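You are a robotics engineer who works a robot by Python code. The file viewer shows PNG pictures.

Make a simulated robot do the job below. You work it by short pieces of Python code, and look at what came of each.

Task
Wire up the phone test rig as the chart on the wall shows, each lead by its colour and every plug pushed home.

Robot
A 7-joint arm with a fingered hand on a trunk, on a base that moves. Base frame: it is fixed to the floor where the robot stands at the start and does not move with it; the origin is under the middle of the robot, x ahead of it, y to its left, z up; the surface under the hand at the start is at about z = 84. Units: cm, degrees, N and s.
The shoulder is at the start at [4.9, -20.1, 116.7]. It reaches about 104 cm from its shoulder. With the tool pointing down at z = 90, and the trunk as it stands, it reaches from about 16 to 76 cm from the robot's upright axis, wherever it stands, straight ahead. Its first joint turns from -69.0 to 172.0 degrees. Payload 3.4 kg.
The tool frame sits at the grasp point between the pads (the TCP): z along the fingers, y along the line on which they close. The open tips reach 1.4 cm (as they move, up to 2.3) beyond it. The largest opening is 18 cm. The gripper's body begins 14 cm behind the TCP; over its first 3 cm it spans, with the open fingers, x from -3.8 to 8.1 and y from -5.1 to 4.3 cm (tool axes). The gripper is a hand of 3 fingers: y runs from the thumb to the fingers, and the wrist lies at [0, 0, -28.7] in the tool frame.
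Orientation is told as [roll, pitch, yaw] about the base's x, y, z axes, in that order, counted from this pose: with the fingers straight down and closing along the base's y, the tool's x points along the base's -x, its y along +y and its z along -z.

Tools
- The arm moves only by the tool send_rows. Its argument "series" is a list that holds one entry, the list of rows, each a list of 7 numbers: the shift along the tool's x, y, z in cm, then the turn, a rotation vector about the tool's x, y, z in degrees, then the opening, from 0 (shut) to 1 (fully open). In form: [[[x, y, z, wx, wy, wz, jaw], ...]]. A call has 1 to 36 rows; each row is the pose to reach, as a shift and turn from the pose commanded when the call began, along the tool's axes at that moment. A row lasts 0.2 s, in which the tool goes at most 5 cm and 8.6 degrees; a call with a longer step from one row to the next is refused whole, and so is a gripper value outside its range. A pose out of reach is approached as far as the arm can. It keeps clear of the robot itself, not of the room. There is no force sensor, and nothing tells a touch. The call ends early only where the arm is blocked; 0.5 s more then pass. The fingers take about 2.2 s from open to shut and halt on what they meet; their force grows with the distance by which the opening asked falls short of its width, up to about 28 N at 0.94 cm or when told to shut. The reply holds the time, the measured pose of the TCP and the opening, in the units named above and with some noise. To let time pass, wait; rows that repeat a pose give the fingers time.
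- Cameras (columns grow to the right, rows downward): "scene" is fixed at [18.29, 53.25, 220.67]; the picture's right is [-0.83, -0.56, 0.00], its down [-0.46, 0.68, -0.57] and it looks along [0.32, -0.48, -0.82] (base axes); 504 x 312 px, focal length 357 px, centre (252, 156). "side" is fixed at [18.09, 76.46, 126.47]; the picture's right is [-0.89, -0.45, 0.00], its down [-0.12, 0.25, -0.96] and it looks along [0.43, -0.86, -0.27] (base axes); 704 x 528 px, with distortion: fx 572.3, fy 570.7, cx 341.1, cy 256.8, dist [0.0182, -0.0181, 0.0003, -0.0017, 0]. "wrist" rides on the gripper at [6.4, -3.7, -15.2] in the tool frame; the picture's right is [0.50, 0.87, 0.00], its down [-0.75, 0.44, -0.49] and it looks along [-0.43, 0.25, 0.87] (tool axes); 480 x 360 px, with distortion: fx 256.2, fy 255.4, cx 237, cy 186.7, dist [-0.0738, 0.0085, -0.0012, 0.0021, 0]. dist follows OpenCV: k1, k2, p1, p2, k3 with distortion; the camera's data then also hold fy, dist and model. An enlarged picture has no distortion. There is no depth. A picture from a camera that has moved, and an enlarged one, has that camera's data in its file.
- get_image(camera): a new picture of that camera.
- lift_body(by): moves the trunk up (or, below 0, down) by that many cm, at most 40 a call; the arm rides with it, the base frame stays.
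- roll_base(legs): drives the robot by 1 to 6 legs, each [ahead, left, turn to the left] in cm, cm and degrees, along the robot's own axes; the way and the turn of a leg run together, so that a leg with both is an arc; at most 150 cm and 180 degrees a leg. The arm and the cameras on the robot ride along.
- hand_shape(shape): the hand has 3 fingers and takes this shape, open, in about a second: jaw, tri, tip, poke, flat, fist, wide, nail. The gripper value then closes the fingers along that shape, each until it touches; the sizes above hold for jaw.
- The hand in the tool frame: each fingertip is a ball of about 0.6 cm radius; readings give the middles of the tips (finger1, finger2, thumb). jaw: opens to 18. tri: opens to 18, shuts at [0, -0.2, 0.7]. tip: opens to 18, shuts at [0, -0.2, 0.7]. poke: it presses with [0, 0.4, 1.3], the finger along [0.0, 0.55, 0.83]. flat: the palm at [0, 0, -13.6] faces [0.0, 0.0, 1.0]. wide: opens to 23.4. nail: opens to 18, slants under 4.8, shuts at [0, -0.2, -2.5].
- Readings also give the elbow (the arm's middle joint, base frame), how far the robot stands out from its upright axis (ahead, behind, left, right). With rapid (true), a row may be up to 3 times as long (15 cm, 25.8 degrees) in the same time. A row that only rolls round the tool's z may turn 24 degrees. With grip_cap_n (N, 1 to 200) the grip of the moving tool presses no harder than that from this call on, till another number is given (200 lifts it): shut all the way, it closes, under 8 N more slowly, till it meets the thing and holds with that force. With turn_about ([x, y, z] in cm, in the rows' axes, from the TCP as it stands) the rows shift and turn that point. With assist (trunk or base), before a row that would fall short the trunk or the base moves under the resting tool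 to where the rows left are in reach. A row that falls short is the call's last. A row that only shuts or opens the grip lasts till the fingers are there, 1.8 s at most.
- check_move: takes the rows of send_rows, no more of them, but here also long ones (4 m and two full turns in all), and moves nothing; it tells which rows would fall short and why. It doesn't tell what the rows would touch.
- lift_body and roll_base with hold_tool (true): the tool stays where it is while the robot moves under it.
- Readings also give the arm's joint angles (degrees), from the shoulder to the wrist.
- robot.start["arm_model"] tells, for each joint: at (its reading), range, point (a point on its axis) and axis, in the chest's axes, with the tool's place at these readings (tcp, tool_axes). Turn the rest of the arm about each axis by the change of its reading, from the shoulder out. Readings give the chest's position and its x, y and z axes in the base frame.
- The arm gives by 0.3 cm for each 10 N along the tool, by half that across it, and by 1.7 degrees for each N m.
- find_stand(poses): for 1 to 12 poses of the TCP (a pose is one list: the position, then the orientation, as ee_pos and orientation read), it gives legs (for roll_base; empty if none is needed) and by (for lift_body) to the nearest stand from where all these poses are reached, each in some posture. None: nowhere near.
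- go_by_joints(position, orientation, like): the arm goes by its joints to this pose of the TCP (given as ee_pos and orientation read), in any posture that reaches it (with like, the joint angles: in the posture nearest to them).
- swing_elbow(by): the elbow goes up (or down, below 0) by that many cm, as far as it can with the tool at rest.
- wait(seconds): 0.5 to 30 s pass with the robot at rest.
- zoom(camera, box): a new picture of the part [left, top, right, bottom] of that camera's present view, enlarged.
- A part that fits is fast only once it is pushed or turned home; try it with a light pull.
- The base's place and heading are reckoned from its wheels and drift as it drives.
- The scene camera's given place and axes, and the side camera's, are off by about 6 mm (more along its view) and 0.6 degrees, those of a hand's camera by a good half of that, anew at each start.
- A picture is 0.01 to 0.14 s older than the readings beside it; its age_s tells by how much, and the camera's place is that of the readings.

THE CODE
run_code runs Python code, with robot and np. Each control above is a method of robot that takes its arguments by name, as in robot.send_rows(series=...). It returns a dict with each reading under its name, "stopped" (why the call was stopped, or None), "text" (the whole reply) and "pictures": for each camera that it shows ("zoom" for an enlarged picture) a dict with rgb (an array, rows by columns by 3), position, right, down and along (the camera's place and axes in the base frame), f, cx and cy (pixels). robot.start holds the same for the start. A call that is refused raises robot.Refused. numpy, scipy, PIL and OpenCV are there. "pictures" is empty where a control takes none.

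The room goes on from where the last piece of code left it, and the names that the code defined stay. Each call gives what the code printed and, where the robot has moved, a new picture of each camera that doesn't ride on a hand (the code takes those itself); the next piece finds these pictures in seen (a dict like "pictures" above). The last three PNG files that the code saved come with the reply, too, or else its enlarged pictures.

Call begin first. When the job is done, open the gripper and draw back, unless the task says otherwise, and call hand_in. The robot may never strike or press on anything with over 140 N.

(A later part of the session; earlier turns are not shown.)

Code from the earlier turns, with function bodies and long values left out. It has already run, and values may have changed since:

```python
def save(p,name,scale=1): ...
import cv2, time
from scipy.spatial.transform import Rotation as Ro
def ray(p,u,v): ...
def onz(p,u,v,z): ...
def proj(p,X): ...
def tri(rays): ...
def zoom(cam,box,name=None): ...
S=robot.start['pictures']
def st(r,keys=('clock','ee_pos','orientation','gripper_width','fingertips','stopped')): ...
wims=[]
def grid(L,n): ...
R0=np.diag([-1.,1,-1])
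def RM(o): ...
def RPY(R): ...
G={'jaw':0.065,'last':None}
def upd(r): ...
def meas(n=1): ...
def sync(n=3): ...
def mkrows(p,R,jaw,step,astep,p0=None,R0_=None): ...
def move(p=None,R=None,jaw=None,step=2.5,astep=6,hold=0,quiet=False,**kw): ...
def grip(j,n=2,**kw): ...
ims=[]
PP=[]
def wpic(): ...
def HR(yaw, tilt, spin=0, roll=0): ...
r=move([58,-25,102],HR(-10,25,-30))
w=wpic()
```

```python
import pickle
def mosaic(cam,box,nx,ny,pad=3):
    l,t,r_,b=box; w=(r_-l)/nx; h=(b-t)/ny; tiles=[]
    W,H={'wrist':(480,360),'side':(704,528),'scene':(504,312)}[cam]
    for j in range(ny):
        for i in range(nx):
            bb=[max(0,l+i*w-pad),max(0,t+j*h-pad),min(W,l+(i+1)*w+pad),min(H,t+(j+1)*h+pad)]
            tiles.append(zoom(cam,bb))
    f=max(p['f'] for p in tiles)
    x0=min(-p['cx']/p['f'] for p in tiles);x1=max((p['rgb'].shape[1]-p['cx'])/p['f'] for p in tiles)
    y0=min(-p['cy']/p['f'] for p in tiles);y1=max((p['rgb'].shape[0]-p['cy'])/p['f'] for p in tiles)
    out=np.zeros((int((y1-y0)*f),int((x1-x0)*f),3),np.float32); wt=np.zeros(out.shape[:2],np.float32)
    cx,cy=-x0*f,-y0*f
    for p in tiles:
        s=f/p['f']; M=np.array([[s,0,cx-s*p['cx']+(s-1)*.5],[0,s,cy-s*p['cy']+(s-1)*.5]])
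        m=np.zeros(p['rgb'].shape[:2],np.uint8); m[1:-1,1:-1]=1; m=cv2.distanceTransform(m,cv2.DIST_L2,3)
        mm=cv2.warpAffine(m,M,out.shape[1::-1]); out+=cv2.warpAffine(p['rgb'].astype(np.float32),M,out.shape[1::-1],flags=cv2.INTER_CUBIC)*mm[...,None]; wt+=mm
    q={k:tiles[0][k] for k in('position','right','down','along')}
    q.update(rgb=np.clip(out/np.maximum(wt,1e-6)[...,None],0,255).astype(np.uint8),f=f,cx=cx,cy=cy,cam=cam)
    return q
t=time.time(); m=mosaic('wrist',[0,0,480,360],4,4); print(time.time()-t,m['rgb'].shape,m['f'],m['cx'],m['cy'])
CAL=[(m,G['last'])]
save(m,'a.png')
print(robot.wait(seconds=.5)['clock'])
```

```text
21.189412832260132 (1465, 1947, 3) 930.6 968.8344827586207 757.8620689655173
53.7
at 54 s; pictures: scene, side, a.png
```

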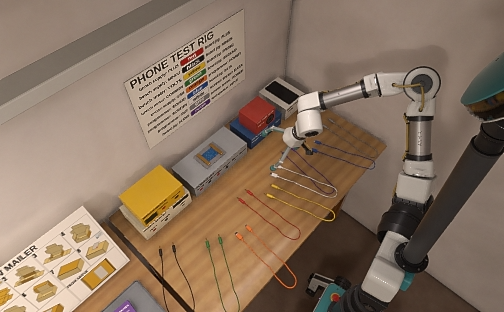

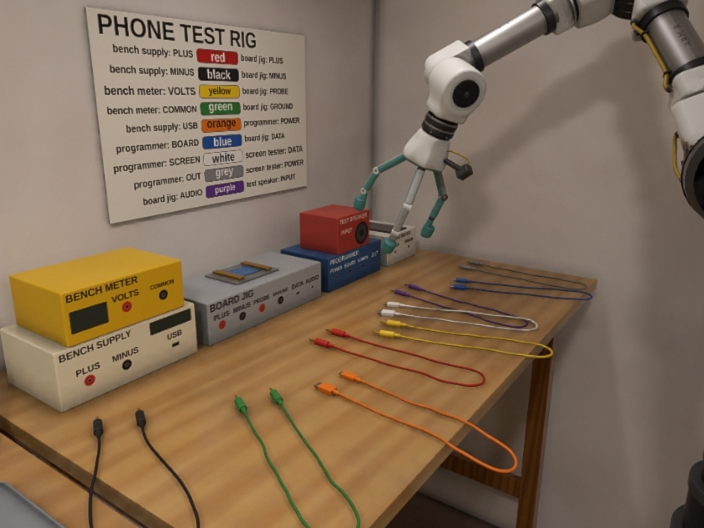

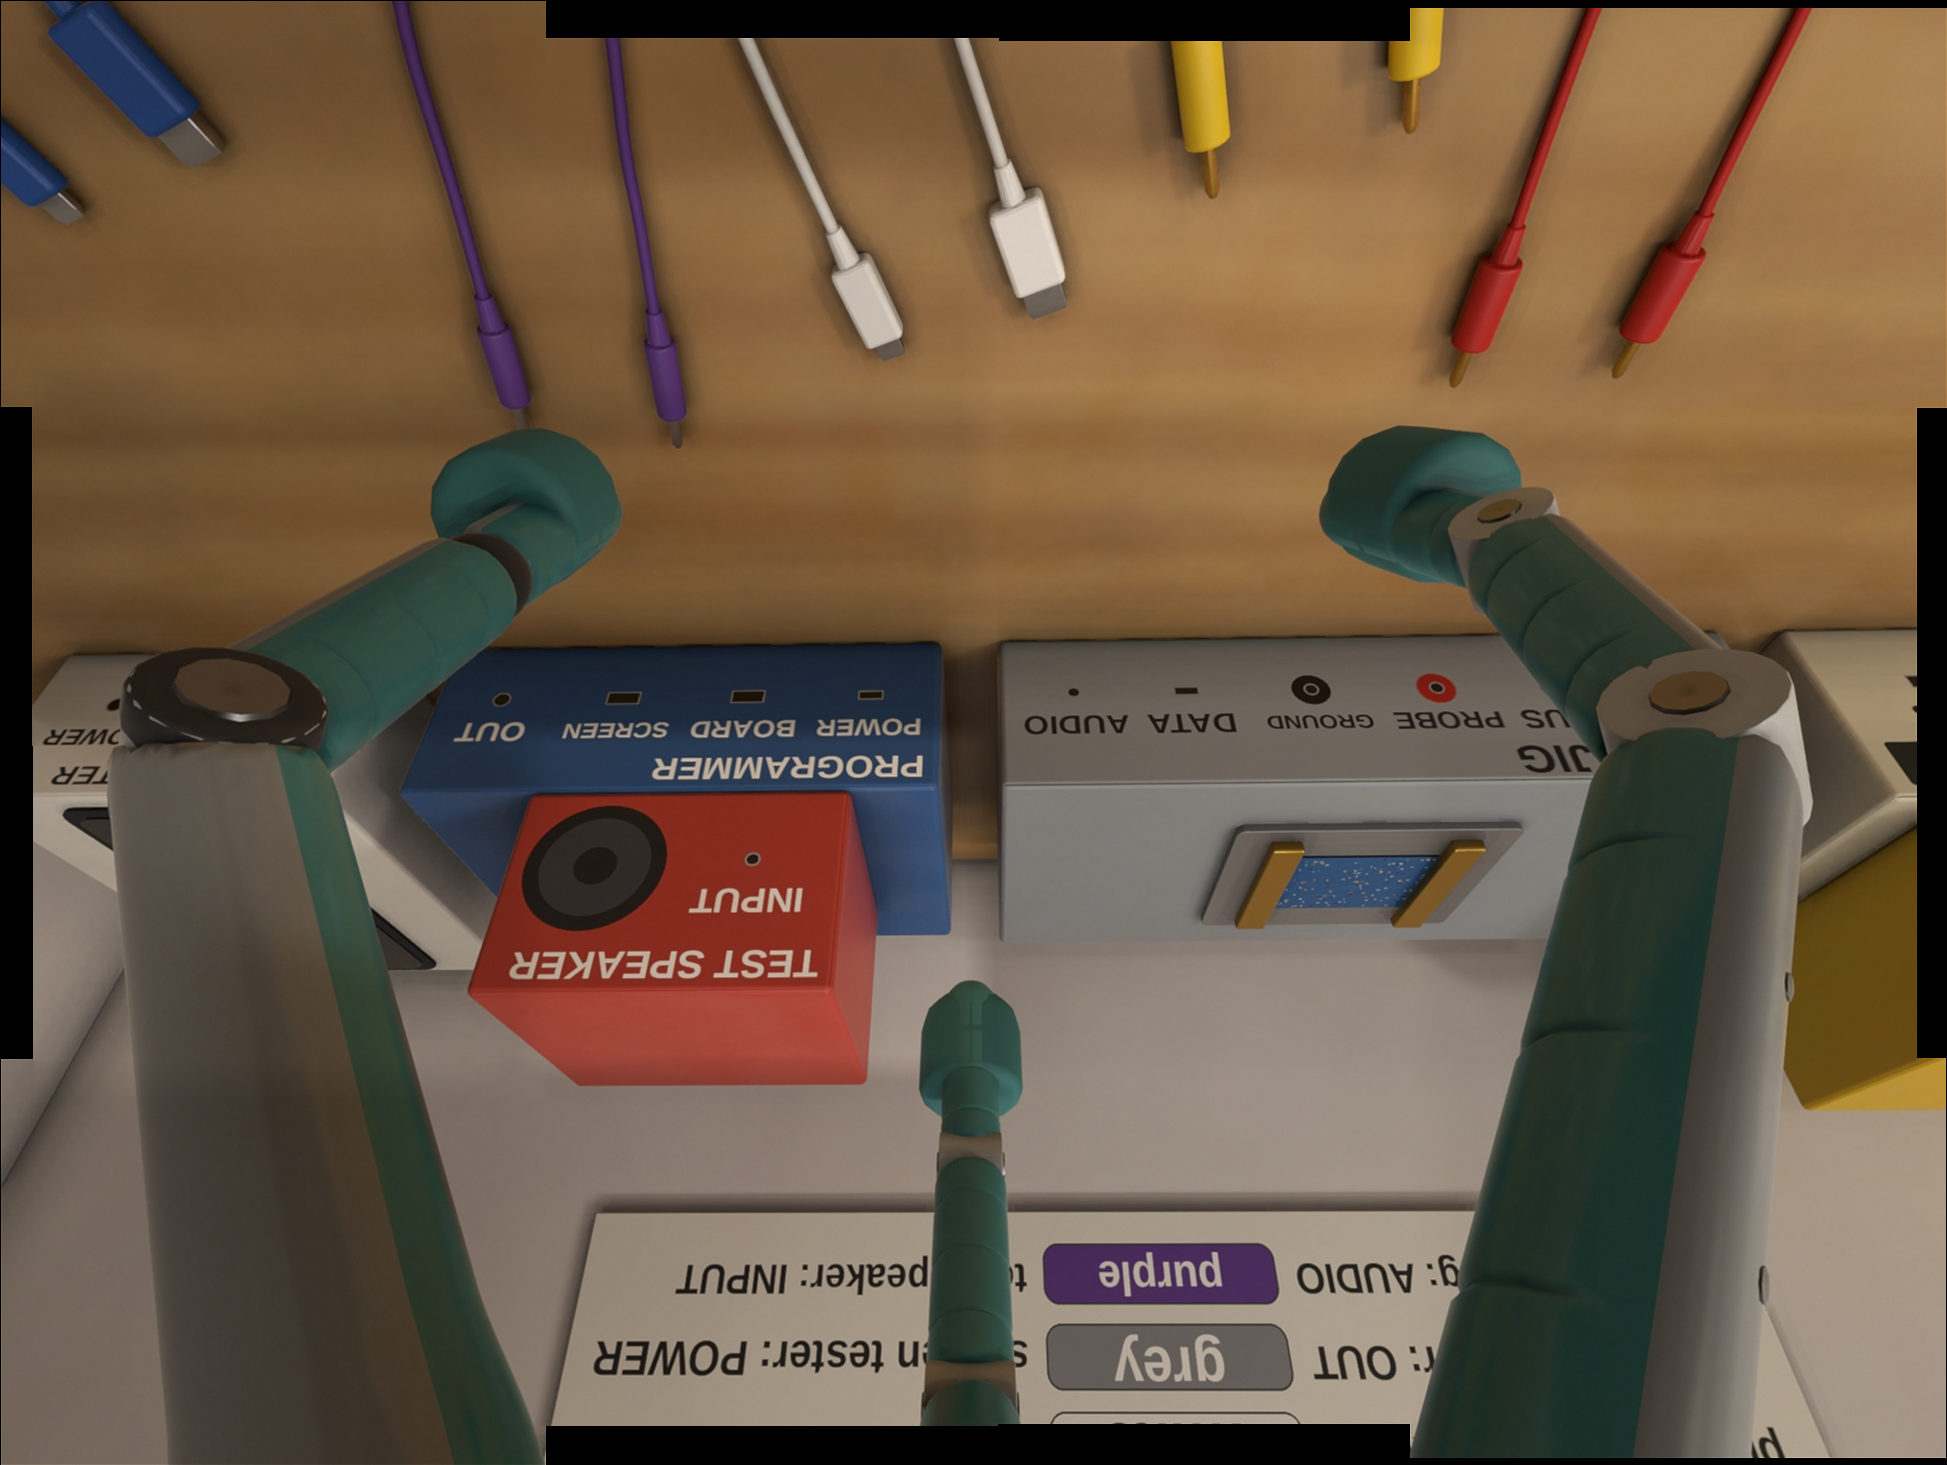

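```python
for p_,R_ in [([60,-10,101],HR(-10,30,0)),([62,3,103],HR(5,30,-5)),([58,-22,104],HR(-10,8,50)),([56,-40,101],HR(-10,28,5)),([54,-46,102],HR(-30,25,10))]:
    r=move(p_,R_); print(r['joint angles'],r['elbow'],r['stands out'],r['chest position'])
    m=mosaic('wrist',[0,0,480,330],3,3); CAL.append((m,r))
save(grid([c[0]['rgb'] for c in CAL[1:]],3),'a.png',0.45)
```

```text
!! None [-0.98 -8.71  0.53] [  8.46   2.15 -14.36]
clock: 54.9
ee_pos: [59.02, -18.71, 101.53]
orientation: [8.2, -25.2, -28.2]
gripper_width: 14.51
shape: jaw
fingertips: [[6.76, 3.81, 0.73], [-6.81, 3.88, 0.81], [-0.02, -7.91, 0.72]]
joint angles: [-25.8, 147.4, 31.0, 109.7, -74.6, 49.8, 172.5]
elbow: [24.81, -39.22, 143.6]
out of reach, approached as far as the arm can: row 4 (row 4: joint 2, 7 at its end (1 is at the shoulder); short by 2.4 cm and 4.0 degrees)
joints allow a turn about the tool's z of: [0.0, -340.0]
trunk travel left (down, up): [-27.5, 26.7]
robot x, y, heading: [-0.06, 0.07, 0.1]
stands out: [67.2, 25.6, 23.8, 48.3]
chest position: [3.27, -0.49, 117.0]
chest axes: [[0.9951, 0.0004, -0.0987], [0.0, 1.0, 0.0037], [0.0987, -0.0037, 0.9951]]
Traceback (most recent call last):
  File "code9", line 3, in <module>
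    r=move(p_,R_); print(r['joint angles'],r['elbow'],r['stands out'],r['chest position'])
  File "code6", line 34, in move
    print('!!',r['stopped'],e,ea); print(r['text']); sync(); raise RuntimeError('move stopped')
                                                             ^^^^^^^^^^^^^^^^^^^^^^^^^^^^^^^^^^
RuntimeError: move stopped
at 56 s; pictures: scene, side
```

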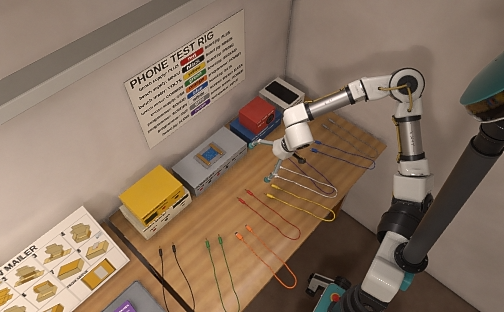

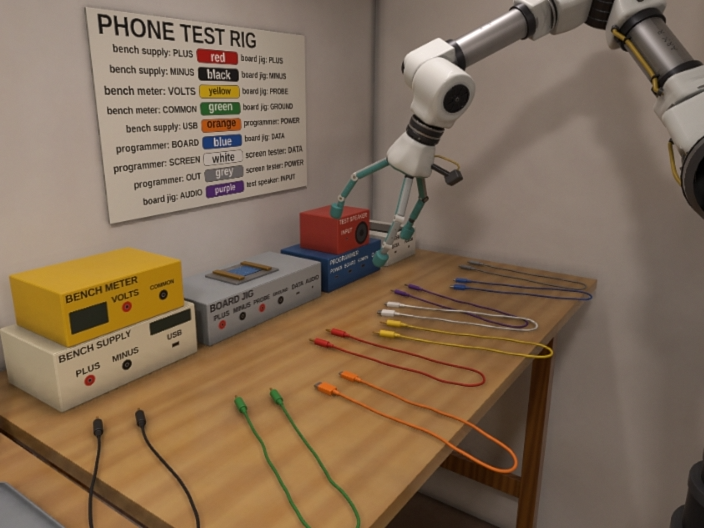

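```python
from scipy.optimize import least_squares
AM=robot.start['arm_model']; Q0=np.array(AM['at']); QR=np.array(AM['range']); AP=np.array(AM['point']); AX=np.array(AM['axis']); AX/=np.linalg.norm(AX,axis=1)[:,None]
def fk(q):
    R=np.eye(3);t=np.zeros(3);pts=[]
    for i in range(7):
        pts.append(R@AP[i]+t)
        Ri=Ro.from_rotvec(AX[i]*(q[i]-Q0[i]),degrees=True).as_matrix()
        t=t+R@(AP[i]-Ri@AP[i]); R=R@Ri
    return R@np.array(AM['tcp'])+t,R@np.array(AM['tool_axes']).T,np.array(pts)
def chest(r=None):
    r=r or G['last']; return np.array(r['chest position']),np.array(r['chest axes']).T
def fkw(q,ch=None):
    c,C=ch or chest(); p,R,pts=fk(q); return C@p+c,C@R,pts@C.T+c
r=G['last']; p,R,pts=fkw(r['joint angles']); print(p,RPY(R),r['ee_pos'],r['orientation'],pts,r['elbow'])
def ik(p,R,q0,ch=None,ez=None):
    def f(q):
        pp,RR,pts=fkw(q,ch)
        return np.r_[pp-p,Ro.from_matrix(RR@R.T).as_rotvec()*30,(0.2*(pts[3][2]-ez) if ez is not None else 0),1e-3*(q-q0)]
    s=least_squares(f,np.clip(q0,QR[:,0]+1,QR[:,1]-1),bounds=(QR[:,0],QR[:,1]))
    return s.x,np.linalg.norm(s.fun[:6]),fkw(s.x,ch)[2][3]
for p_ in [[60,-10,101],[76,-15,87],[70,-60,87],[50,-45,85]]:
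  for ez in [140,130,120,110,100]:
    q,e,el=ik(np.array(p_),HR(-10,30,0),np.array([0,100,20,100,-30,50,120.]),ez=ez); print(p_,ez,q.round(),round(e,2),el.round())
```

```text
[ 58.82 -18.18 101.62] [  7.89 -25.46 -28.11] [58.99, -18.62, 101.57] [8.2, -25.2, -28.2] [[  5.05 -12.52 116.68]
 [  5.04 -20.01 116.68]
 [ 10.12 -26.2  125.  ]
 [ 24.75 -39.26 143.74]
 [ 34.72 -33.7  140.69]
 [ 46.18 -15.89 127.31]
 [ 48.61 -16.33 122.38]] [24.6, -39.31, 143.76]
[60, -10, 101] 140 [-44. 147.  58. 108. -91.  67. 171.] 0.21 [ 32. -39. 137.]
[60, -10, 101] 130 [ -59.  142.   77.  108. -100.   81.  170.] 0.0 [ 35. -41. 130.]
[60, -10, 101] 120 [ -66.  141.   86.  108. -104.   87.  169.] 0.07 [ 35. -42. 127.]
[60, -10, 101] 110 [ -66.  141.   86.  108. -104.   86.  169.] 0.18 [ 35. -42. 127.]
[60, -10, 101] 100 [ -66.  141.   86.  108. -104.   86.  169.] 0.29 [ 35. -42. 127.]
[76, -15, 87] 140 [-66. 147.  58.  82. -99.  53. 155.] 2.05 [ 38. -39. 126.]
[76, -15, 87] 130 [-66. 147.  58.  82. -99.  53. 155.] 2.05 [ 38. -39. 126.]
[76, -15, 87] 120 [-66. 147.  58.  82. -99.  53. 155.] 2.05 [ 38. -39. 126.]
[76, -15, 87] 110 [-66. 147.  58.  82. -99.  53. 155.] 2.05 [ 38. -39. 126.]
[76, -15, 87] 100 [-66. 147.  58.  82. -99.  52. 155.] 2.05 [ 38. -39. 126.]
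[70, -60, 87] 140 [-45. 147. -24.  84.  52.  18.  12.] 0.22 [ 31. -42. 135.]
[70, -60, 87] 130 [-44. 129.  -4.  70. -19.  24.  65.] 0.0 [ 26. -50. 130.]
[70, -60, 87] 120 [-66. 111.  52.  63. -74.  45.  90.] 0.0 [ 21. -55. 120.]
[70, -60, 87] 110 [-66. 111.  53.  63. -75.  45.  90.] 0.15 [ 21. -55. 120.]
[70, -60, 87] 100 [-66. 111.  53.  64. -75.  45.  90.] 0.31 [ 21. -55. 120.]
[50, -45, 85] 140 [ -16.  134.  -18.  117. -107.   15.  158.] 0.0 [ 18. -48. 140.]
[50, -45, 85] 130 [  -1.  112.  -17.  117. -105.   36.  140.] 0.0 [ 10. -56. 130.]
[50, -45, 85] 120 [  39.   97.  -45.  117. -110.   53.  131.] 0.0 [  6. -58. 120.]
[50, -45, 85] 110 [ 151.  102. -146.  118. -115.   68.  123.] 0.0 [  4. -58. 110.]
[50, -45, 85] 100 [ 158.  111. -147.  119. -118.   74.  117.] 1.08 [  2. -57. 105.]
at 56 s; pictures: none, as the robot has not moved
```

```python
rng=np.random.default_rng(0)
def fam(p,R,ch=None,n=40):
    out=[]
    for i in range(n):
        q0=rng.uniform(QR[:,0],QR[:,1]); q,e,el=ik(np.array(p,float),R,q0,ch)
        if e<0.05: out.append((min((q-QR[:,0]).min(),(QR[:,1]-q).min()),q,el))
    out.sort(key=lambda a:-a[0]); return out
c,C=chest()
for dz in [0,15,26]:
  for p_ in [[76,-15,87],[58,-22,85]]:
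    print(dz,p_)
    for m_,q,el in fam(p_,HR(-10,30,0),(c+[0,0,dz],C),25)[:6]: print('  ',round(m_),q.round(),el.round())
```

```text
0 [76, -15, 87]
   24 [ 68.  30. -64.  97.  40. -91. -25.] [ 36. -37. 102.]
   12 [  51.   10.  -31.   92.   12. -103.  -50.] [ 34. -25.  92.]
   12 [  49.    4.  -25.   90.    5. -103.  -57.] [ 34. -21.  91.]
   0 [ 48. -23.  22.  95. 149.  97.  75.] [32. -6. 92.]
   0 [ 125.   19. -147.   78.  -78.   38.  154.] [ 39. -31. 132.]
   0 [  54.   15.  -20.   86. -164.  101.  117.] [ 35. -29.  94.]
0 [58, -22, 85]
   10 [  89.   59.  -88.  117. -123.   78.  162.] [ 28. -51. 114.]
   10 [ 73.  59. -83. 134.  43. -86.  -4.] [ 26. -51. 108.]
   10 [ 77.  60. -89. 134.  43. -84.  -2.] [ 26. -52. 110.]
   10 [ 87.  60. -99. 134.  45. -80.   1.] [ 27. -52. 113.]
   6 [ 102.   57. -103.  117. -120.   72.  166.] [ 29. -51. 119.]
   4 [  32.   31.  -11.  122. -154.  111.  123.] [ 23. -39.  88.]
15 [76, -15, 87]
   43 [  81.   33. -104.   90.   44.  -62.   -5.] [ 38. -38. 122.]
   33 [ 46.  19. -48.  85.  18. -82. -37.] [ 31. -30. 105.]
   32 [ 45.  18. -45.  85.  16. -83. -39.] [ 31. -29. 104.]
   30 [ 41.  10. -34.  83.   7. -85. -49.] [ 29. -25. 102.]
   22 [ 37.  -1. -20.  81.  -5. -85. -61.] [ 28. -18. 101.]
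   20 [  96.   28. -127.   91.   51.  -50.    7.] [ 40. -36. 130.]
15 [58, -22, 85]
   24 [ 15.  26. -31. 119.   7. -91. -43.] [ 14. -36.  97.]
   23 [ 33.  48. -59. 121.  19. -82. -17.] [ 20. -47. 108.]
   23 [ 11.   2. -12. 116.  -8. -92. -70.] [ 12. -20.  94.]
   22 [ 49.  54. -79. 122.  23. -77.  -6.] [ 23. -49. 114.]
   22 [ 53.  54. -83. 122.  23. -75.  -4.] [ 24. -49. 115.]
   22 [ 57.  55. -89. 122.  24. -74.  -1.] [ 24. -50. 116.]
26 [76, -15, 87]
   47 [ 52.  24. -72.  74.  25. -63. -22.] [ 32. -33. 118.]
   41 [ 44.  18. -55.  72.  16. -67. -33.] [ 30. -29. 114.]
   16 [  56.   24.  -61.   62. -148.   61.  138.] [ 34. -33. 121.]
   3 [  91.   18. -144.   78.   47.  -35.   22.] [ 42. -30. 137.]
   2 [ 37. -21.  12.  63. -29. -62. -79.] [ 26.  -7. 113.]
   0 [ 36. -23.  33.  74. 153.  62.  76.] [ 26.  -7. 113.]
26 [58, -22, 85]
   40 [  8.  17. -25. 104.  -2. -75. -51.] [  9. -30. 106.]
   37 [ 31.  45. -68. 107.  11. -68. -12.] [ 19. -45. 117.]
   37 [ 33.  45. -69. 107.  12. -68. -11.] [ 19. -45. 117.]
   31 [  6.   8. -17. 103.  -7. -75. -61.] [  8. -24. 104.]
   19 [  77.   46. -128.  108.   16.  -55.   24.] [ 31. -46. 132.]
   0 [  84.   42. -121.   98. -145.   51. -172.] [ 35. -44. 135.]
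at 56 s; pictures: none, as the robot has not moved
```

```python
r=upd(robot.lift_body(by=17)); print(r['text']); sync()
sc=robot.get_image(camera='scene')['pictures']['scene']; save(sc,'a.png',2.5)
print('corner',tri([ray(S['side'],373,100),ray(S['scene'],291,35)]))
for u,v in [(343,211),(385,240),(455,287)]: print(onz(S['scene'],u,v,0))
for u,v in [(387,144),(304,95),(243,312),(105,220)]: print(onz(S['scene'],u,v,84))
```

```text
clock: 58.9
ee_pos: [59.04, -18.62, 118.57]
orientation: [8.4, -25.6, -28.3]
gripper_width: 14.51
shape: jaw
fingertips: [[6.76, 3.81, 0.73], [-6.81, 3.88, 0.81], [-0.02, -7.91, 0.72]]
joint angles: [-35.3, 147.1, 34.0, 105.1, -75.9, 51.3, 171.1]
elbow: [23.47, -39.34, 159.33]
trunk travel left (down, up): [-44.5, 9.7]
robot x, y, heading: [-0.07, 0.07, 0.1]
stands out: [67.2, 25.6, 23.8, 48.6]
chest position: [0.48, -0.59, 133.95]
chest axes: [[1.0, 0.0, -0.0078], [0.0, 1.0, 0.0037], [0.0078, -0.0037, 1.0]]
corner (array([ 78.44, -64.18, 124.82]), [1.0999507518766574, 1.0999507518766514])
[ 27.61 -71.63   0.  ]
[ -4.03 -67.97   0.  ]
[-50.19 -63.38   0.  ]
[ 22.05 -68.09  84.  ]
[ 70.96 -74.4   84.  ]
[36.34 32.22 84.  ]
[104.29  34.92  84.  ]
at 60 s; pictures: scene, side, a.png
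```

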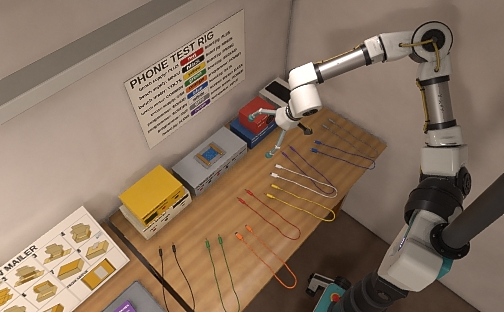

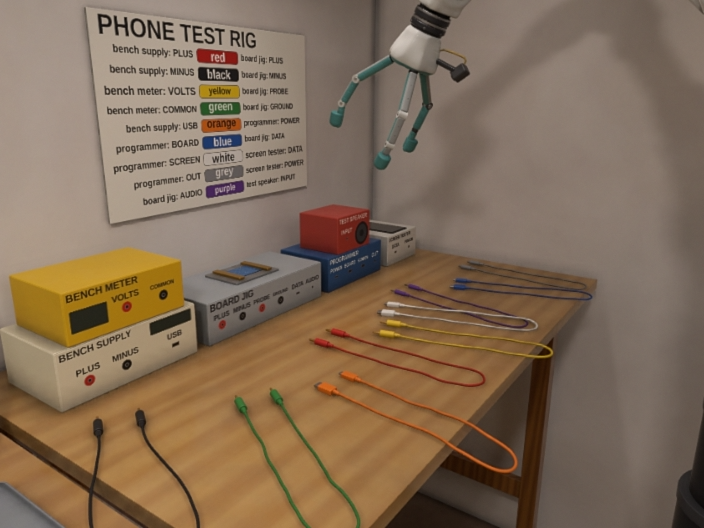

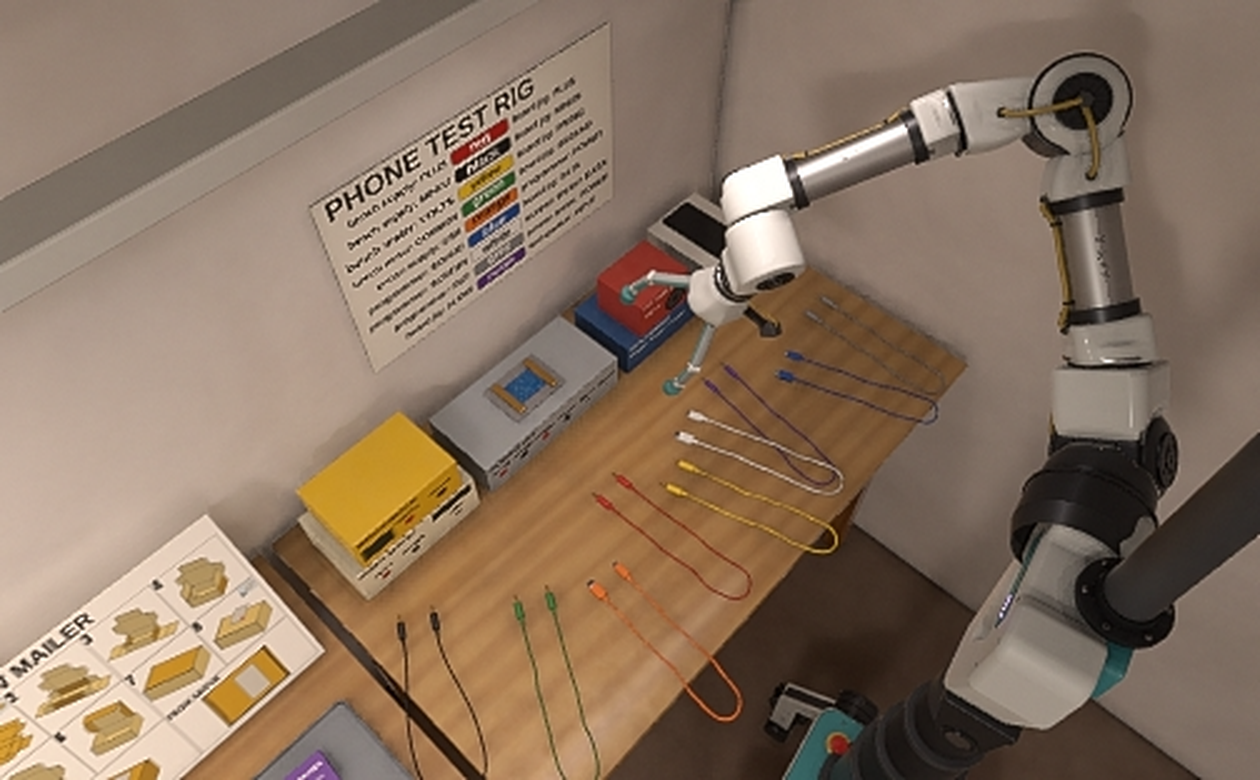

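```python
r=upd(robot.roll_base(legs=[[2,20,0]])); print(r['text']); sync()
tp=np.array([58,0,120.]); tR=HR(-10,25,0)
for m_,q,el in fam(tp,tR,None,30)[:10]: print('  ',round(m_),q.round(),el.round())
```

```text
clock: 63.0
ee_pos: [61.14, 0.47, 118.45]
orientation: [8.5, -25.1, -28.4]
gripper_width: 14.51
shape: jaw
fingertips: [[6.76, 3.81, 0.73], [-6.81, 3.88, 0.81], [-0.02, -7.91, 0.72]]
joint angles: [-35.4, 147.1, 34.2, 104.6, -75.2, 51.8, 170.3]
elbow: [25.7, -19.57, 159.45]
trunk travel left (down, up): [-44.4, 9.9]
robot x, y, heading: [2.15, 19.98, 0.2]
stands out: [67.3, 27.9, 26.9, 49.6]
chest position: [2.61, 18.48, 133.91]
chest axes: [[1.0, 0.0017, -0.0081], [-0.0016, 0.9999, 0.0101], [0.0081, -0.0101, 0.9999]]
   15 [-47. 132.  57. 108. -86.  71. 155.] [ 26. -27. 151.]
   14 [108.  55. -94. 130.  80. -89.  -5.] [ 28. -30. 141.]
   12 [ 143.   45. -135.  130.   90.  -63.   -3.] [ 24. -26. 156.]
   7 [-31. 140.  38. 130.  92. -57.  -3.] [ 23. -23. 159.]
   6 [ 148.   41. -141.  130.   92.  -58.   -3.] [ 23. -24. 158.]
   0 [ 149.   37. -147.  108.  -74.   54.  152.] [ 23. -22. 159.]
   0 [-28. 147.  27. 109. -69.  49. 149.] [ 22. -20. 162.]
   0 [  72.   46.  -51.  129.   68. -115.  -12.] [ 32. -26. 127.]
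   0 [-25. 147.  30. 130.  96. -48.  -4.] [ 21. -20. 163.]
   0 [-28. 147.  27. 109. -69.  49. 149.] [ 22. -20. 162.]
at 64 s; pictures: scene, side
```

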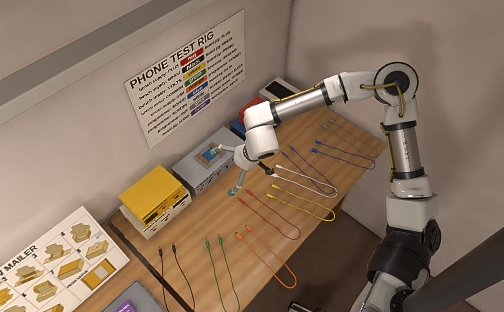

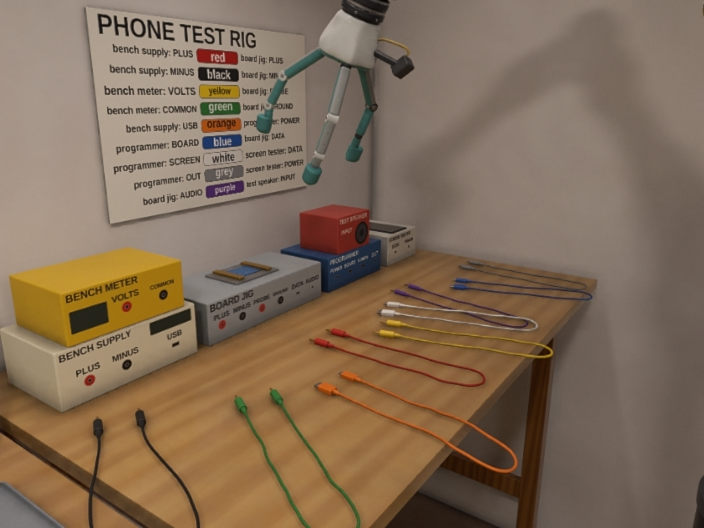

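```python
grip(0.25)
tp=np.array([64,-3,113.]); tR=HR(-10,28,0)
q,e,el=ik(tp,tR,np.array([90,40,-90,110,60,-80,-10.]),ez=135); print(q,e,el)
q1=np.array(G['last']['joint angles'])
for s in np.linspace(0,1,9):
    p,R,pts=fkw(q1+(q-q1)*s); print(p.round(),pts[3].round(),pts[5].round())
r=upd(robot.go_by_joints(position=tp.tolist(),orientation=RPY(tR).tolist(),like=q.tolist())); print(r['text']); print(sync())
```

```text
[ 92.94  55.62 -90.74 123.3   64.58 -84.54 -11.01] 5.078431004875178e-05 [ 28.85 -30.07 135.  ]
[ 61.   2. 119.] [ 26. -19. 159.] [ 48.   4. 144.]
[ 62.  -2. 127.] [ 17. -26. 159.] [ 46.  -7. 150.]
[ 65.  -7. 138.] [  9. -32. 155.] [ 42. -17. 152.]
[ 66. -17. 146.] [  4. -36. 149.] [ 39. -25. 150.]
[ 67. -27. 146.] [  4. -38. 141.] [ 39. -28. 145.]
[ 70. -30. 138.] [  8. -39. 134.] [ 42. -27. 141.]
[ 72. -23. 127.] [ 14. -37. 130.] [ 46. -21. 138.]
[ 71. -11. 118.] [ 22. -34. 131.] [ 50. -11. 138.]
[ 64.  -3. 113.] [ 29. -30. 135.] [ 51.  -1. 138.]
clock: 72.5
ee_pos: [63.97, -2.94, 112.98]
orientation: [0.0, -27.8, -9.9]
gripper_width: 4.54
shape: jaw
fingertips: [[2.46, 1.48, 0.67], [-2.55, 1.32, 0.73], [0.03, -2.85, 0.66]]
joint angles: [93.6, 54.9, -90.8, 123.5, 65.0, -85.3, -10.4]
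elbow: [28.98, -30.07, 134.96]
trunk travel left (down, up): [-44.4, 9.9]
robot x, y, heading: [1.44, 19.92, 0.2]
stands out: [66.4, 27.7, 26.9, 57.2]
chest position: [2.53, 19.35, 133.72]
chest axes: [[1.0, 0.0017, -0.0086], [-0.0017, 1.0, 0.0046], [0.0086, -0.0046, 1.0]]
(array([ 63.98,  -2.96, 112.98]), array([ -0.1 , -27.8 ,  -9.97]))
at 74 s; pictures: scene, side
```

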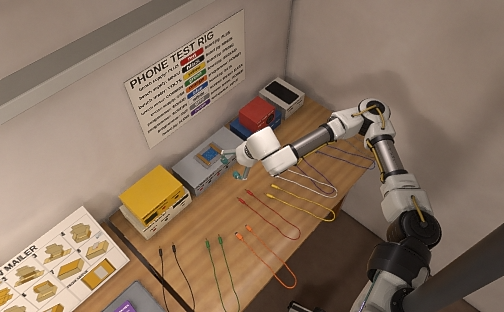

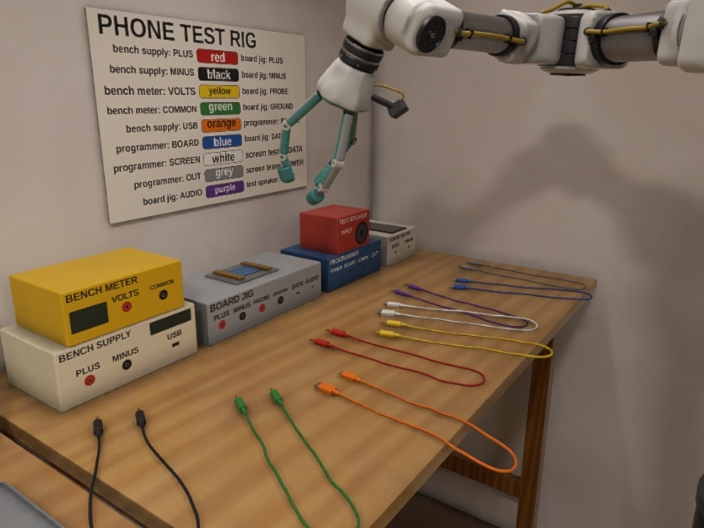

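```python
grip(0.8)
def info(r=None):
    r=r or G['last']; print(r['joint angles'],'el',r['elbow'],'out',r['stands out'],'base',r['robot x, y, heading'],'ch',r['chest position'])
SIDE=mosaic('side',[0,190,640,470],5,3); print(SIDE['rgb'].shape,SIDE['f'])
for p_,R_ in [([64,-8,100],HR(-10,30,0)),([66,12,101],HR(-5,32,-30)),([62,-20,103],HR(-10,8,50)),([58,-36,100],HR(-10,30,-20)),([55,-42,101],HR(-30,30,-30)),([62,-12,102],HR(-20,15,-80)),([62,0,98],HR(-10,48,-30))]:
    r=move(p_,R_); info()
    m=mosaic('wrist',[0,0,480,330],3,3); CAL.append((m,r))
save(grid([c[0]['rgb'] for c in CAL[1:]],3),'a.png',0.45)
```

```text
(1516, 3396, 3) 3027.2
at [ 64.25  -8.03 100.29] [  0.3 -30.2 -10.3] err [ 0.25 -0.03  0.29] [ 0.22 -0.24 -0.15] w 14.38
[77.8, 60.5, -96.1, 120.9, 45.2, -71.3, -9.7] el [25.38, -31.9, 129.5] out [69.9, 27.7, 26.9, 59.9] base [1.45, 19.92, 0.2] ch [2.59, 19.2, 134.65]
at [ 65.99  11.88 100.94] [ 17.2 -27.5 -39.4] err [-0.01 -0.12 -0.06] [-0.22 -0.06 -0.22] w 14.38
[73.4, 35.5, -91.1, 115.2, 40.6, -84.6, 28.2] el [36.08, -19.87, 125.1] out [71.8, 27.7, 26.9, 46.8] base [1.45, 19.93, 0.2] ch [2.59, 19.34, 134.95]
at [ 62.13 -20.   103.05] [-6.  -5.5 40.2] err [0.13 0.   0.05] [ 0.35 -0.19 -0.06] w 14.38
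[86.2, 64.1, -90.9, 102.7, 81.0, -80.4, -90.3] el [23.94, -33.26, 133.86] out [66.0, 27.8, 26.9, 61.3] base [1.45, 19.92, 0.2] ch [2.55, 19.18, 135.19]
at [ 58.15 -35.92  99.98] [ 11.5 -28.2 -32.8] err [ 0.15  0.08 -0.02] [ 0.15 -0.31  0.15] w 14.38
[71.5, 88.3, -90.0, 111.6, 60.1, -49.4, -24.5] el [8.41, -38.62, 133.52] out [63.9, 27.8, 26.9, 66.1] base [1.44, 19.92, 0.2] ch [2.38, 19.01, 135.3]
at [ 54.92 -42.   100.88] [ 16.3 -25.7 -63.7] err [-0.08  0.   -0.12] [ 0.04 -0.18  0.08] w 14.38
[69.9, 90.7, -88.8, 111.7, 54.1, -56.1, 5.1] el [6.78, -38.38, 134.49] out [60.1, 27.8, 26.9, 67.2] base [1.44, 19.92, 0.2] ch [2.36, 19.0, 135.3]
at [ 61.9  -12.04 102.03] [  14.6   -2.4 -100.3] err [-0.1  -0.04  0.03] [0.21 0.15 0.03] w 14.38
[78.9, 59.9, -86.6, 113.6, 67.6, -82.4, 65.1] el [25.9, -32.08, 131.27] out [65.9, 27.7, 26.9, 59.8] base [1.45, 19.92, 0.2] ch [2.52, 19.22, 135.31]
at [61.91  0.07 97.96] [ 29.5 -40.3 -51. ] err [-0.09  0.07 -0.04] [ 0.03 -0.42  0.08] w 14.38
[69.9, 52.7, -108.0, 126.0, 8.5, -78.3, 44.8] el [28.08, -29.01, 125.38] out [66.5, 27.7, 26.9, 57.0] base [1.45, 19.92, 0.2] ch [2.47, 19.3, 135.37]
at 94 s; pictures: scene, side
```

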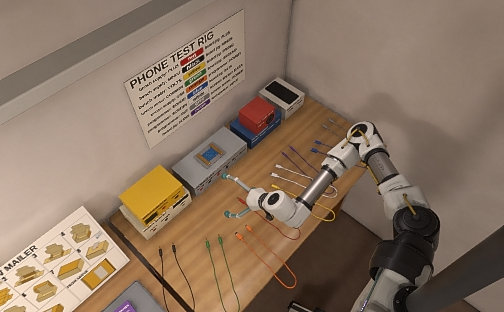

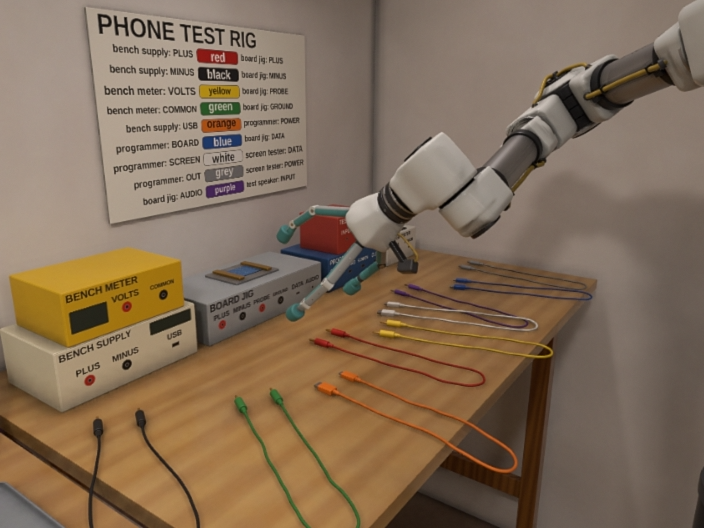

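```python
pickle.dump((SIDE,CAL),open('cal.pkl','wb'))
save(SIDE['rgb'][:1250,:1700],'a.png'); save(SIDE['rgb'][:900,1400:2800],'b.png')
save(grid([c[0]['rgb'] for c in CAL[1:]],3),'c.png',0.35)
```

```text
at 94 s; pictures: a.png, b.png, c.png
```

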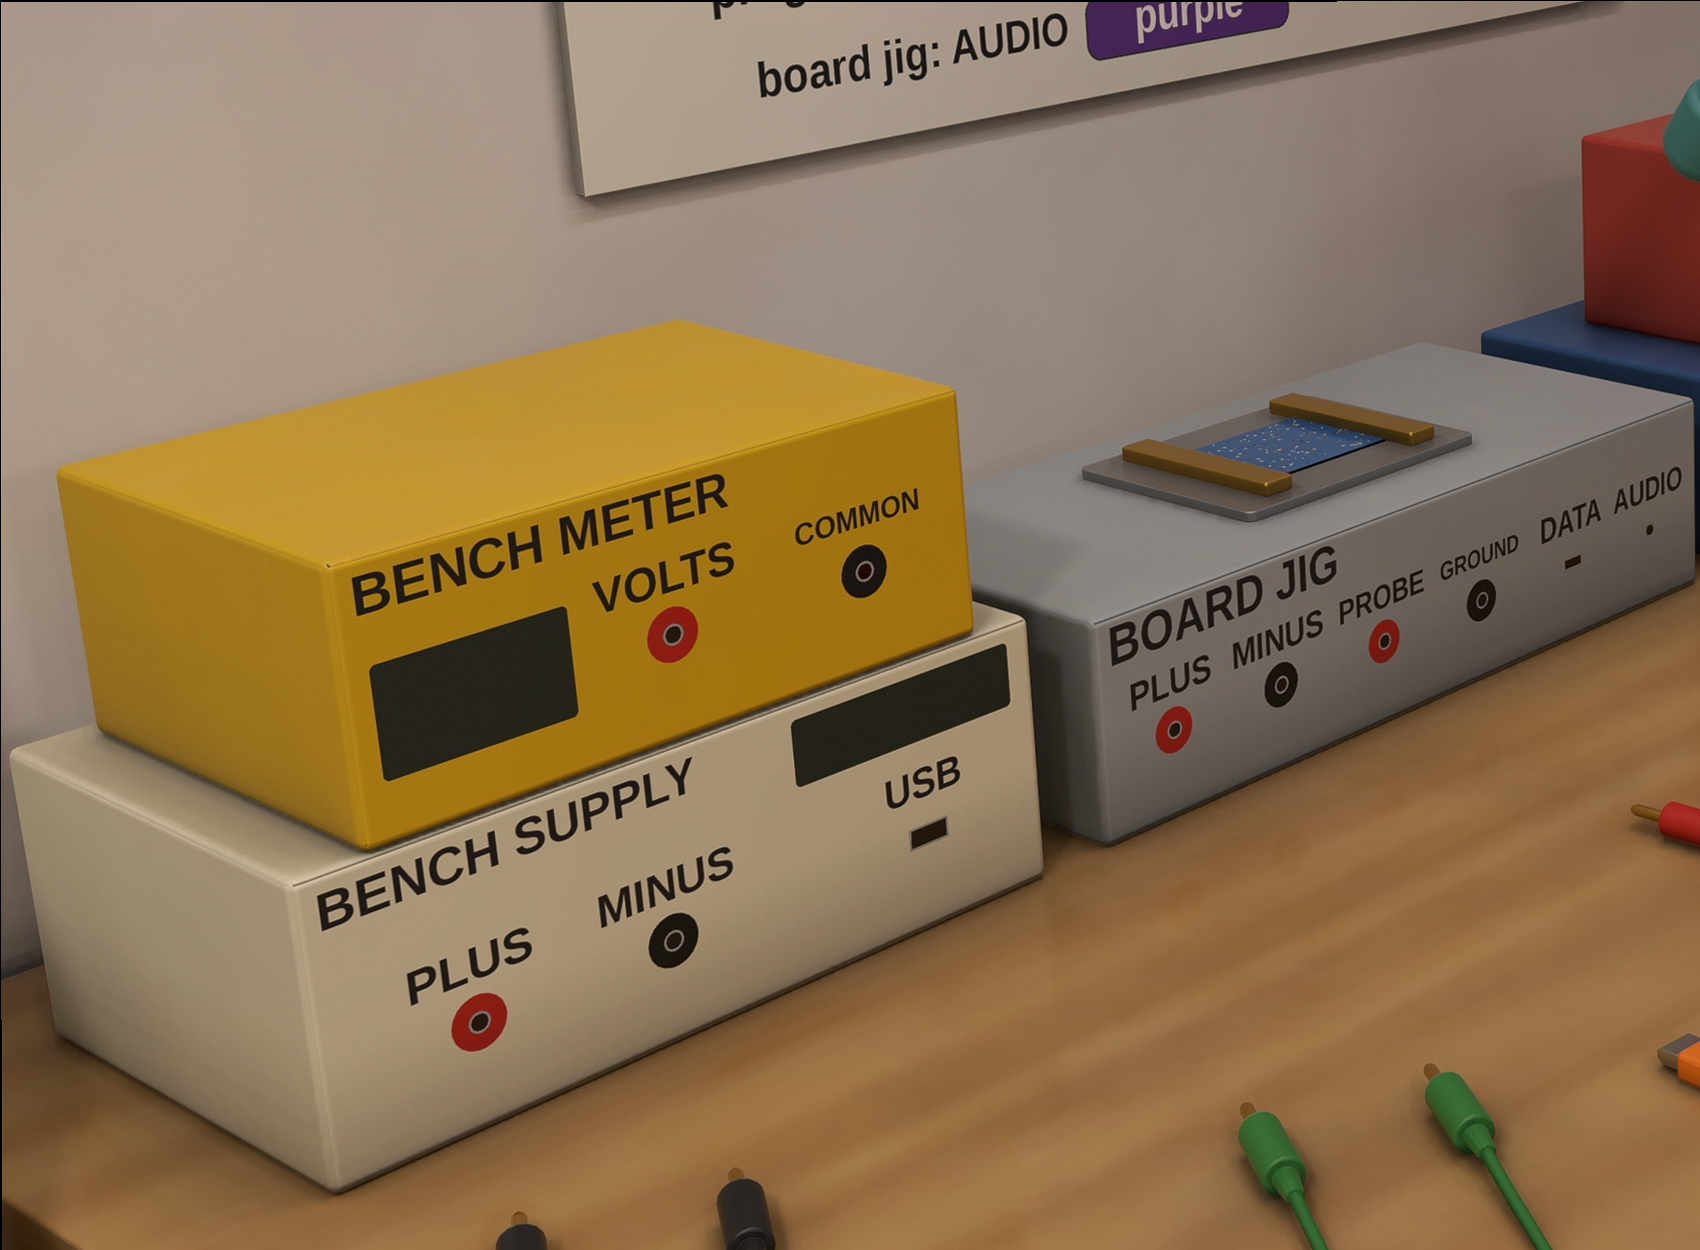

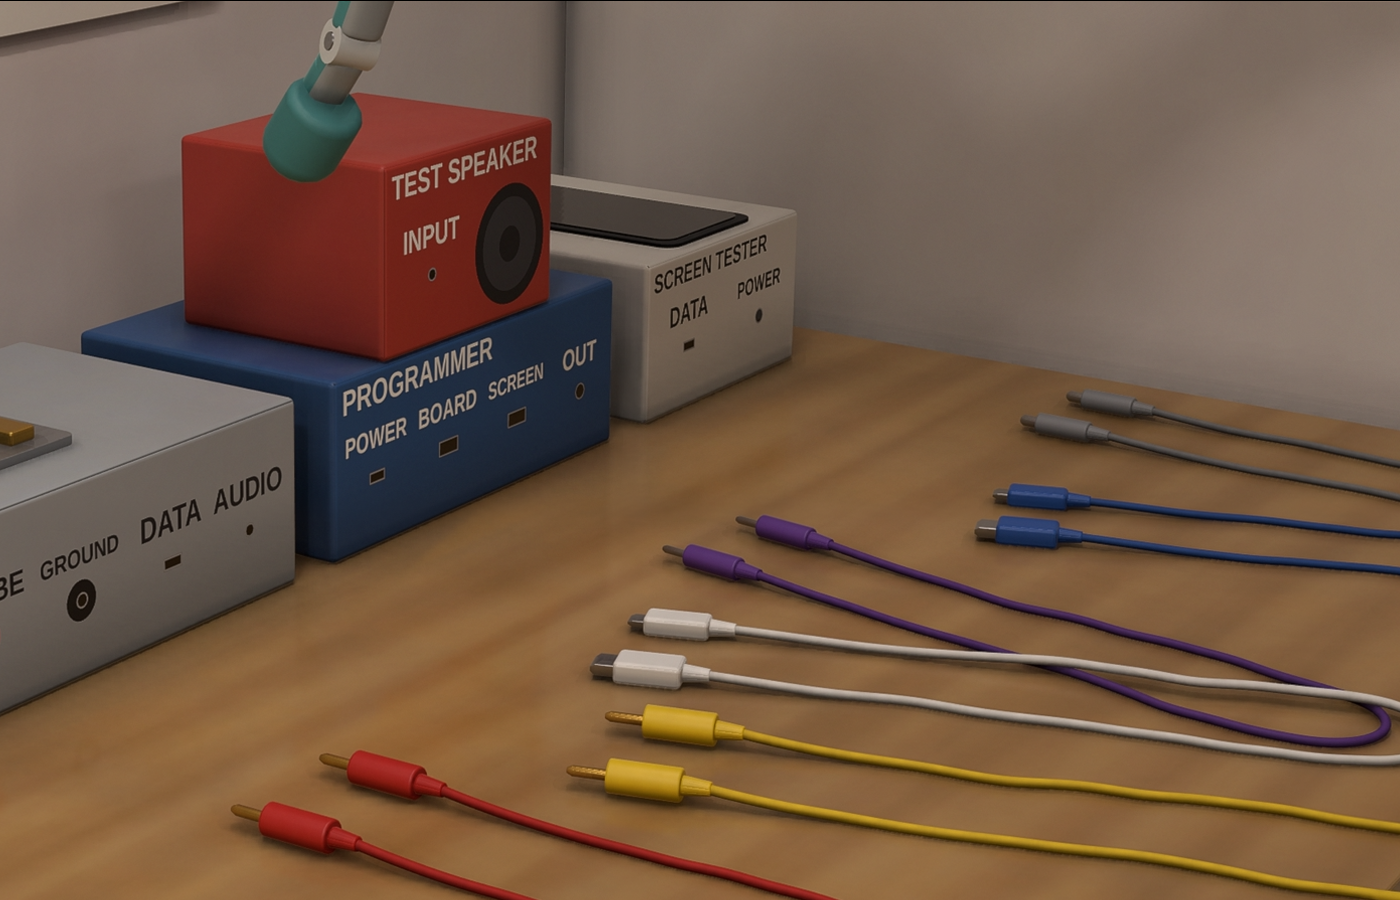

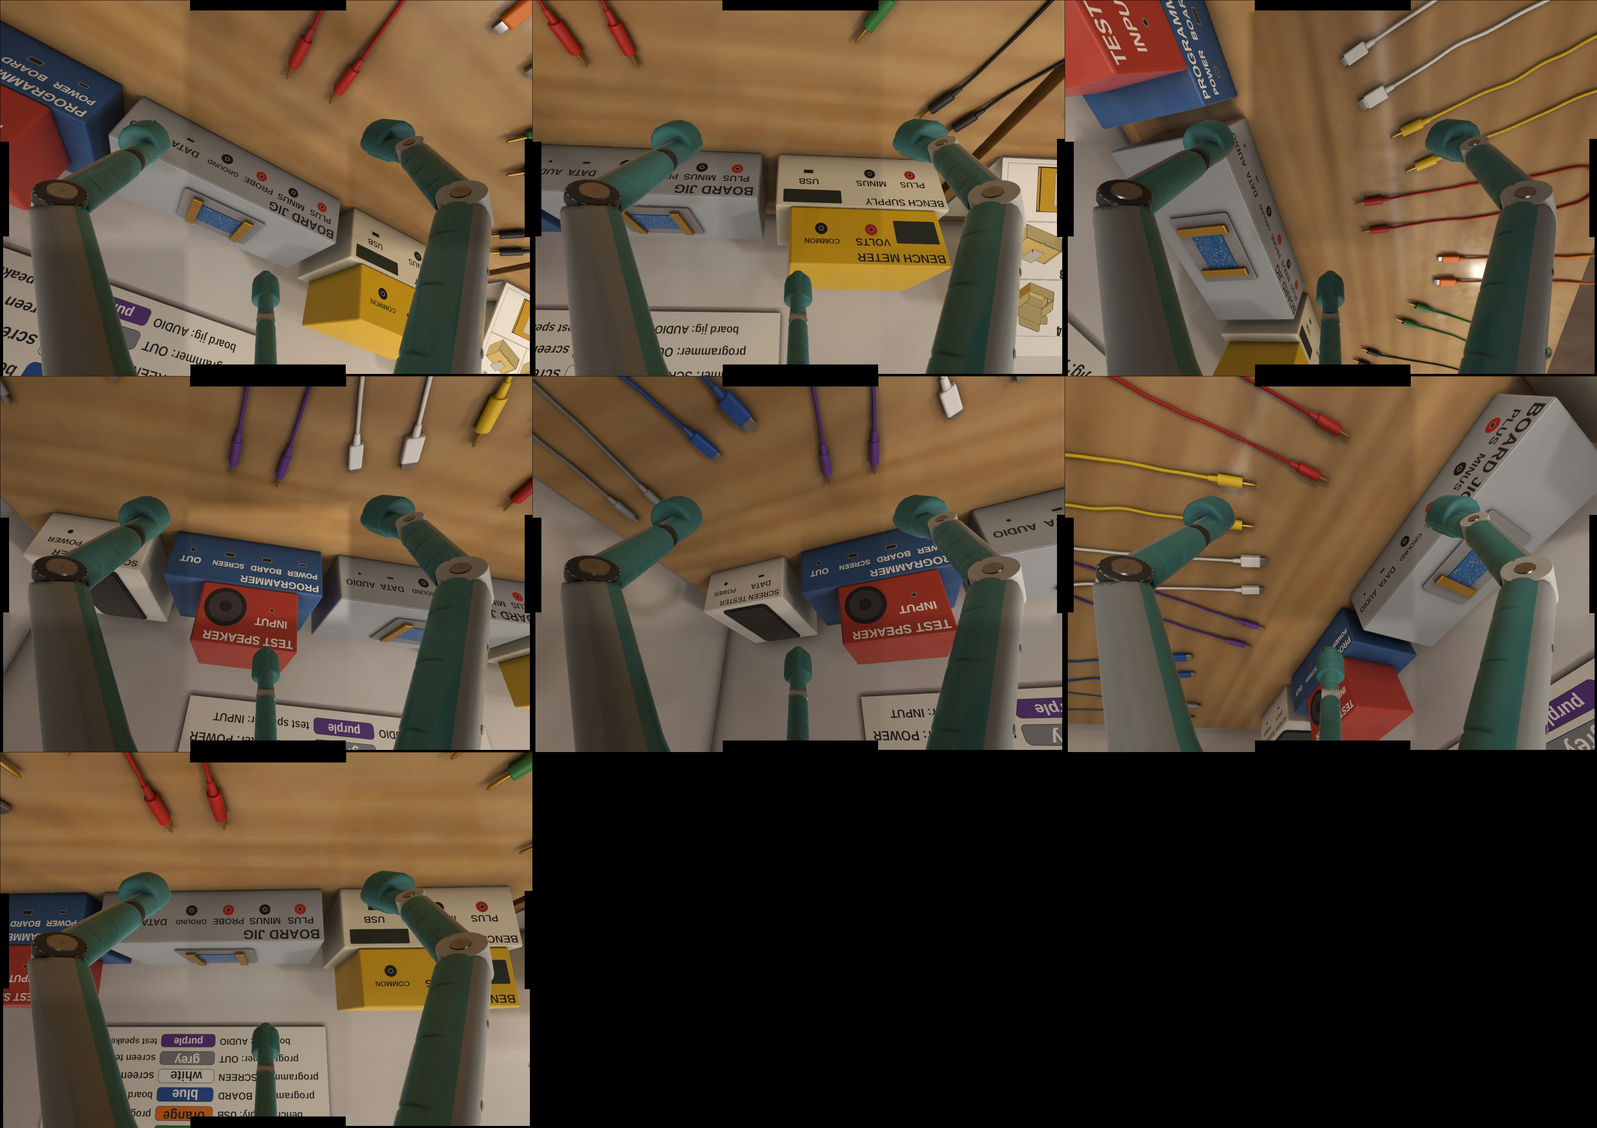

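```python
SP=dict(sPLUS=(480,1022),sMINUS=(674,940),sUSB=(929,833),mVOLTS=(673,634),mCOMMON=(864,571),jPLUS=(1174,729),jMINUS=(1281,684),jPROBE=(1384,640),jGROUND=(1481,600),jDATA=(1573,562),jAUDIO=(1649,530),pPOWER=(1777,476),pBOARD=(1848,446),pSCREEN=(1916,417),pOUT=(1979,390),kINPUT=(1832,274),tDATA=(2089,344),tPOWER=(2159,315))
ob={2:dict(sPLUS=(909,175),sMINUS=(869,173),sUSB=(809,171),mVOLTS=(871,229),mCOMMON=(821,228),jPLUS=(738,169),jMINUS=(706,168)),1:dict(jPROBE=(262,176),jGROUND=(227,159)),4:dict(pOUT=(193,549),pSCREEN=(230,554),pBOARD=(267,559),pPOWER=(302,564),kINPUT=(272,609),jAUDIO=(360,572),jDATA=(392,577)),5:dict(tPOWER=(728,583),tDATA=(760,575))}
Hh=max(c[0]['rgb'].shape[0] for c in CAL[1:]);Ww=max(c[0]['rgb'].shape[1] for c in CAL[1:])
SK={}
for i,d in ob.items():
    for n,(u,v) in d.items():
        u=u/.35-((i-1)%3)*Ww; v=v/.35-((i-1)//3)*Hh
        X,e=tri([ray(SIDE,*SP[n]),ray(CAL[i][0],u,v)]); o,dd=ray(CAL[i][0],u,v); X=o+dd*((X-o)@dd); SK[n]=X; print(n,X,e)
YAW=-9.7
def faceax(yaw): 
    a=np.array([np.cos(np.radians(yaw)),np.sin(np.radians(yaw)),0]); l=np.array([-a[1],a[0],0]); return a,l,np.array([0,0,1.])
def rect(p,X,ex,ey,w,h,s):
    # patch centred on X; columns along ex, rows along ey; s px per cm
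    gx,gy=np.meshgrid((np.arange(int(w*s))-(int(w*s)-1)/2)/s,(np.arange(int(h*s))-(int(h*s)-1)/2)/s)
    P=X+gx[...,None]*ex+gy[...,None]*ey-np.array(p['position'])
    z=P@p['along']
    if 'dist' in p:
        uv=proj(p,(P+p['position']).reshape(-1,3)).reshape(*gx.shape,2); u,v=uv[...,0],uv[...,1]
    else:
        u=p['f']*(P@p['right'])/z+p['cx']; v=p['f']*(P@p['down'])/z+p['cy']
    u=np.where(z>0,u,-9)
    return cv2.remap(p['rgb'],u.astype('f4'),v.astype('f4'),cv2.INTER_CUBIC)
A_,L_,U_=faceax(YAW)
rows=[]
for n in SP:
    o,d=ray(SIDE,*SP[n]); Xs=o+d*((SK[n]-o)@A_)/(d@A_)
    rows.append(np.vstack([rect(SIDE,Xs,-L_,-U_,3,3,32)]+[rect(c[0],SK[n],-L_,-U_,3,3,32) for c in CAL]))
save(np.hstack(rows),'a.png')
```

```text
sPLUS [83.41 26.6  87.45] [0.2190019881697105, 0.21900198816972125]
sMINUS [82.42 20.73 87.46] [0.2073265715535385, 0.20732657155355638]
sUSB [80.84 12.16 87.74] [0.29271018036211854, 0.29271018036211816]
mVOLTS [82.02 19.78 96.42] [0.13296575290145887, 0.1329657529014517]
mCOMMON [80.95 13.49 96.53] [0.17654176351329756, 0.1765417635132746]
jPLUS [79.23  2.44 87.98] [0.38651956961673006, 0.3865195696167518]
jMINUS [77.9  -1.46 88.58] [0.49337776265332567, 0.4933777626533343]
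jPROBE [77.58 -7.74 87.73] [0.2565721472630262, 0.25657214726302885]
jGROUND [ 76.86 -12.83  87.84] [0.34479104690034074, 0.34479104690033946]
pOUT [ 71.73 -47.24  87.9 ] [0.4612156497058706, 0.4612156497058957]
pSCREEN [ 72.56 -42.19  87.79] [0.4219795247222177, 0.42197952472221]
pBOARD [ 73.38 -37.01  87.69] [0.38132813609843846, 0.3813281360984173]
pPOWER [ 74.24 -31.98  87.6 ] [0.3526143655249113, 0.3526143655249118]
kINPUT [ 73.29 -35.74  95.51] [0.23585710286944506, 0.23585710286945907]
jAUDIO [ 75.53 -23.43  87.51] [0.29476927650218054, 0.2947692765021876]
jDATA [ 76.21 -18.62  87.6 ] [0.31232448909019683, 0.31232448909021204]
tPOWER [ 68.94 -63.43  87.96] [0.46704441608185804, 0.467044416081859]
tDATA [ 70.29 -57.8   87.44] [0.3257382475162392, 0.32573824751622904]
at 94 s; pictures: a.png
```

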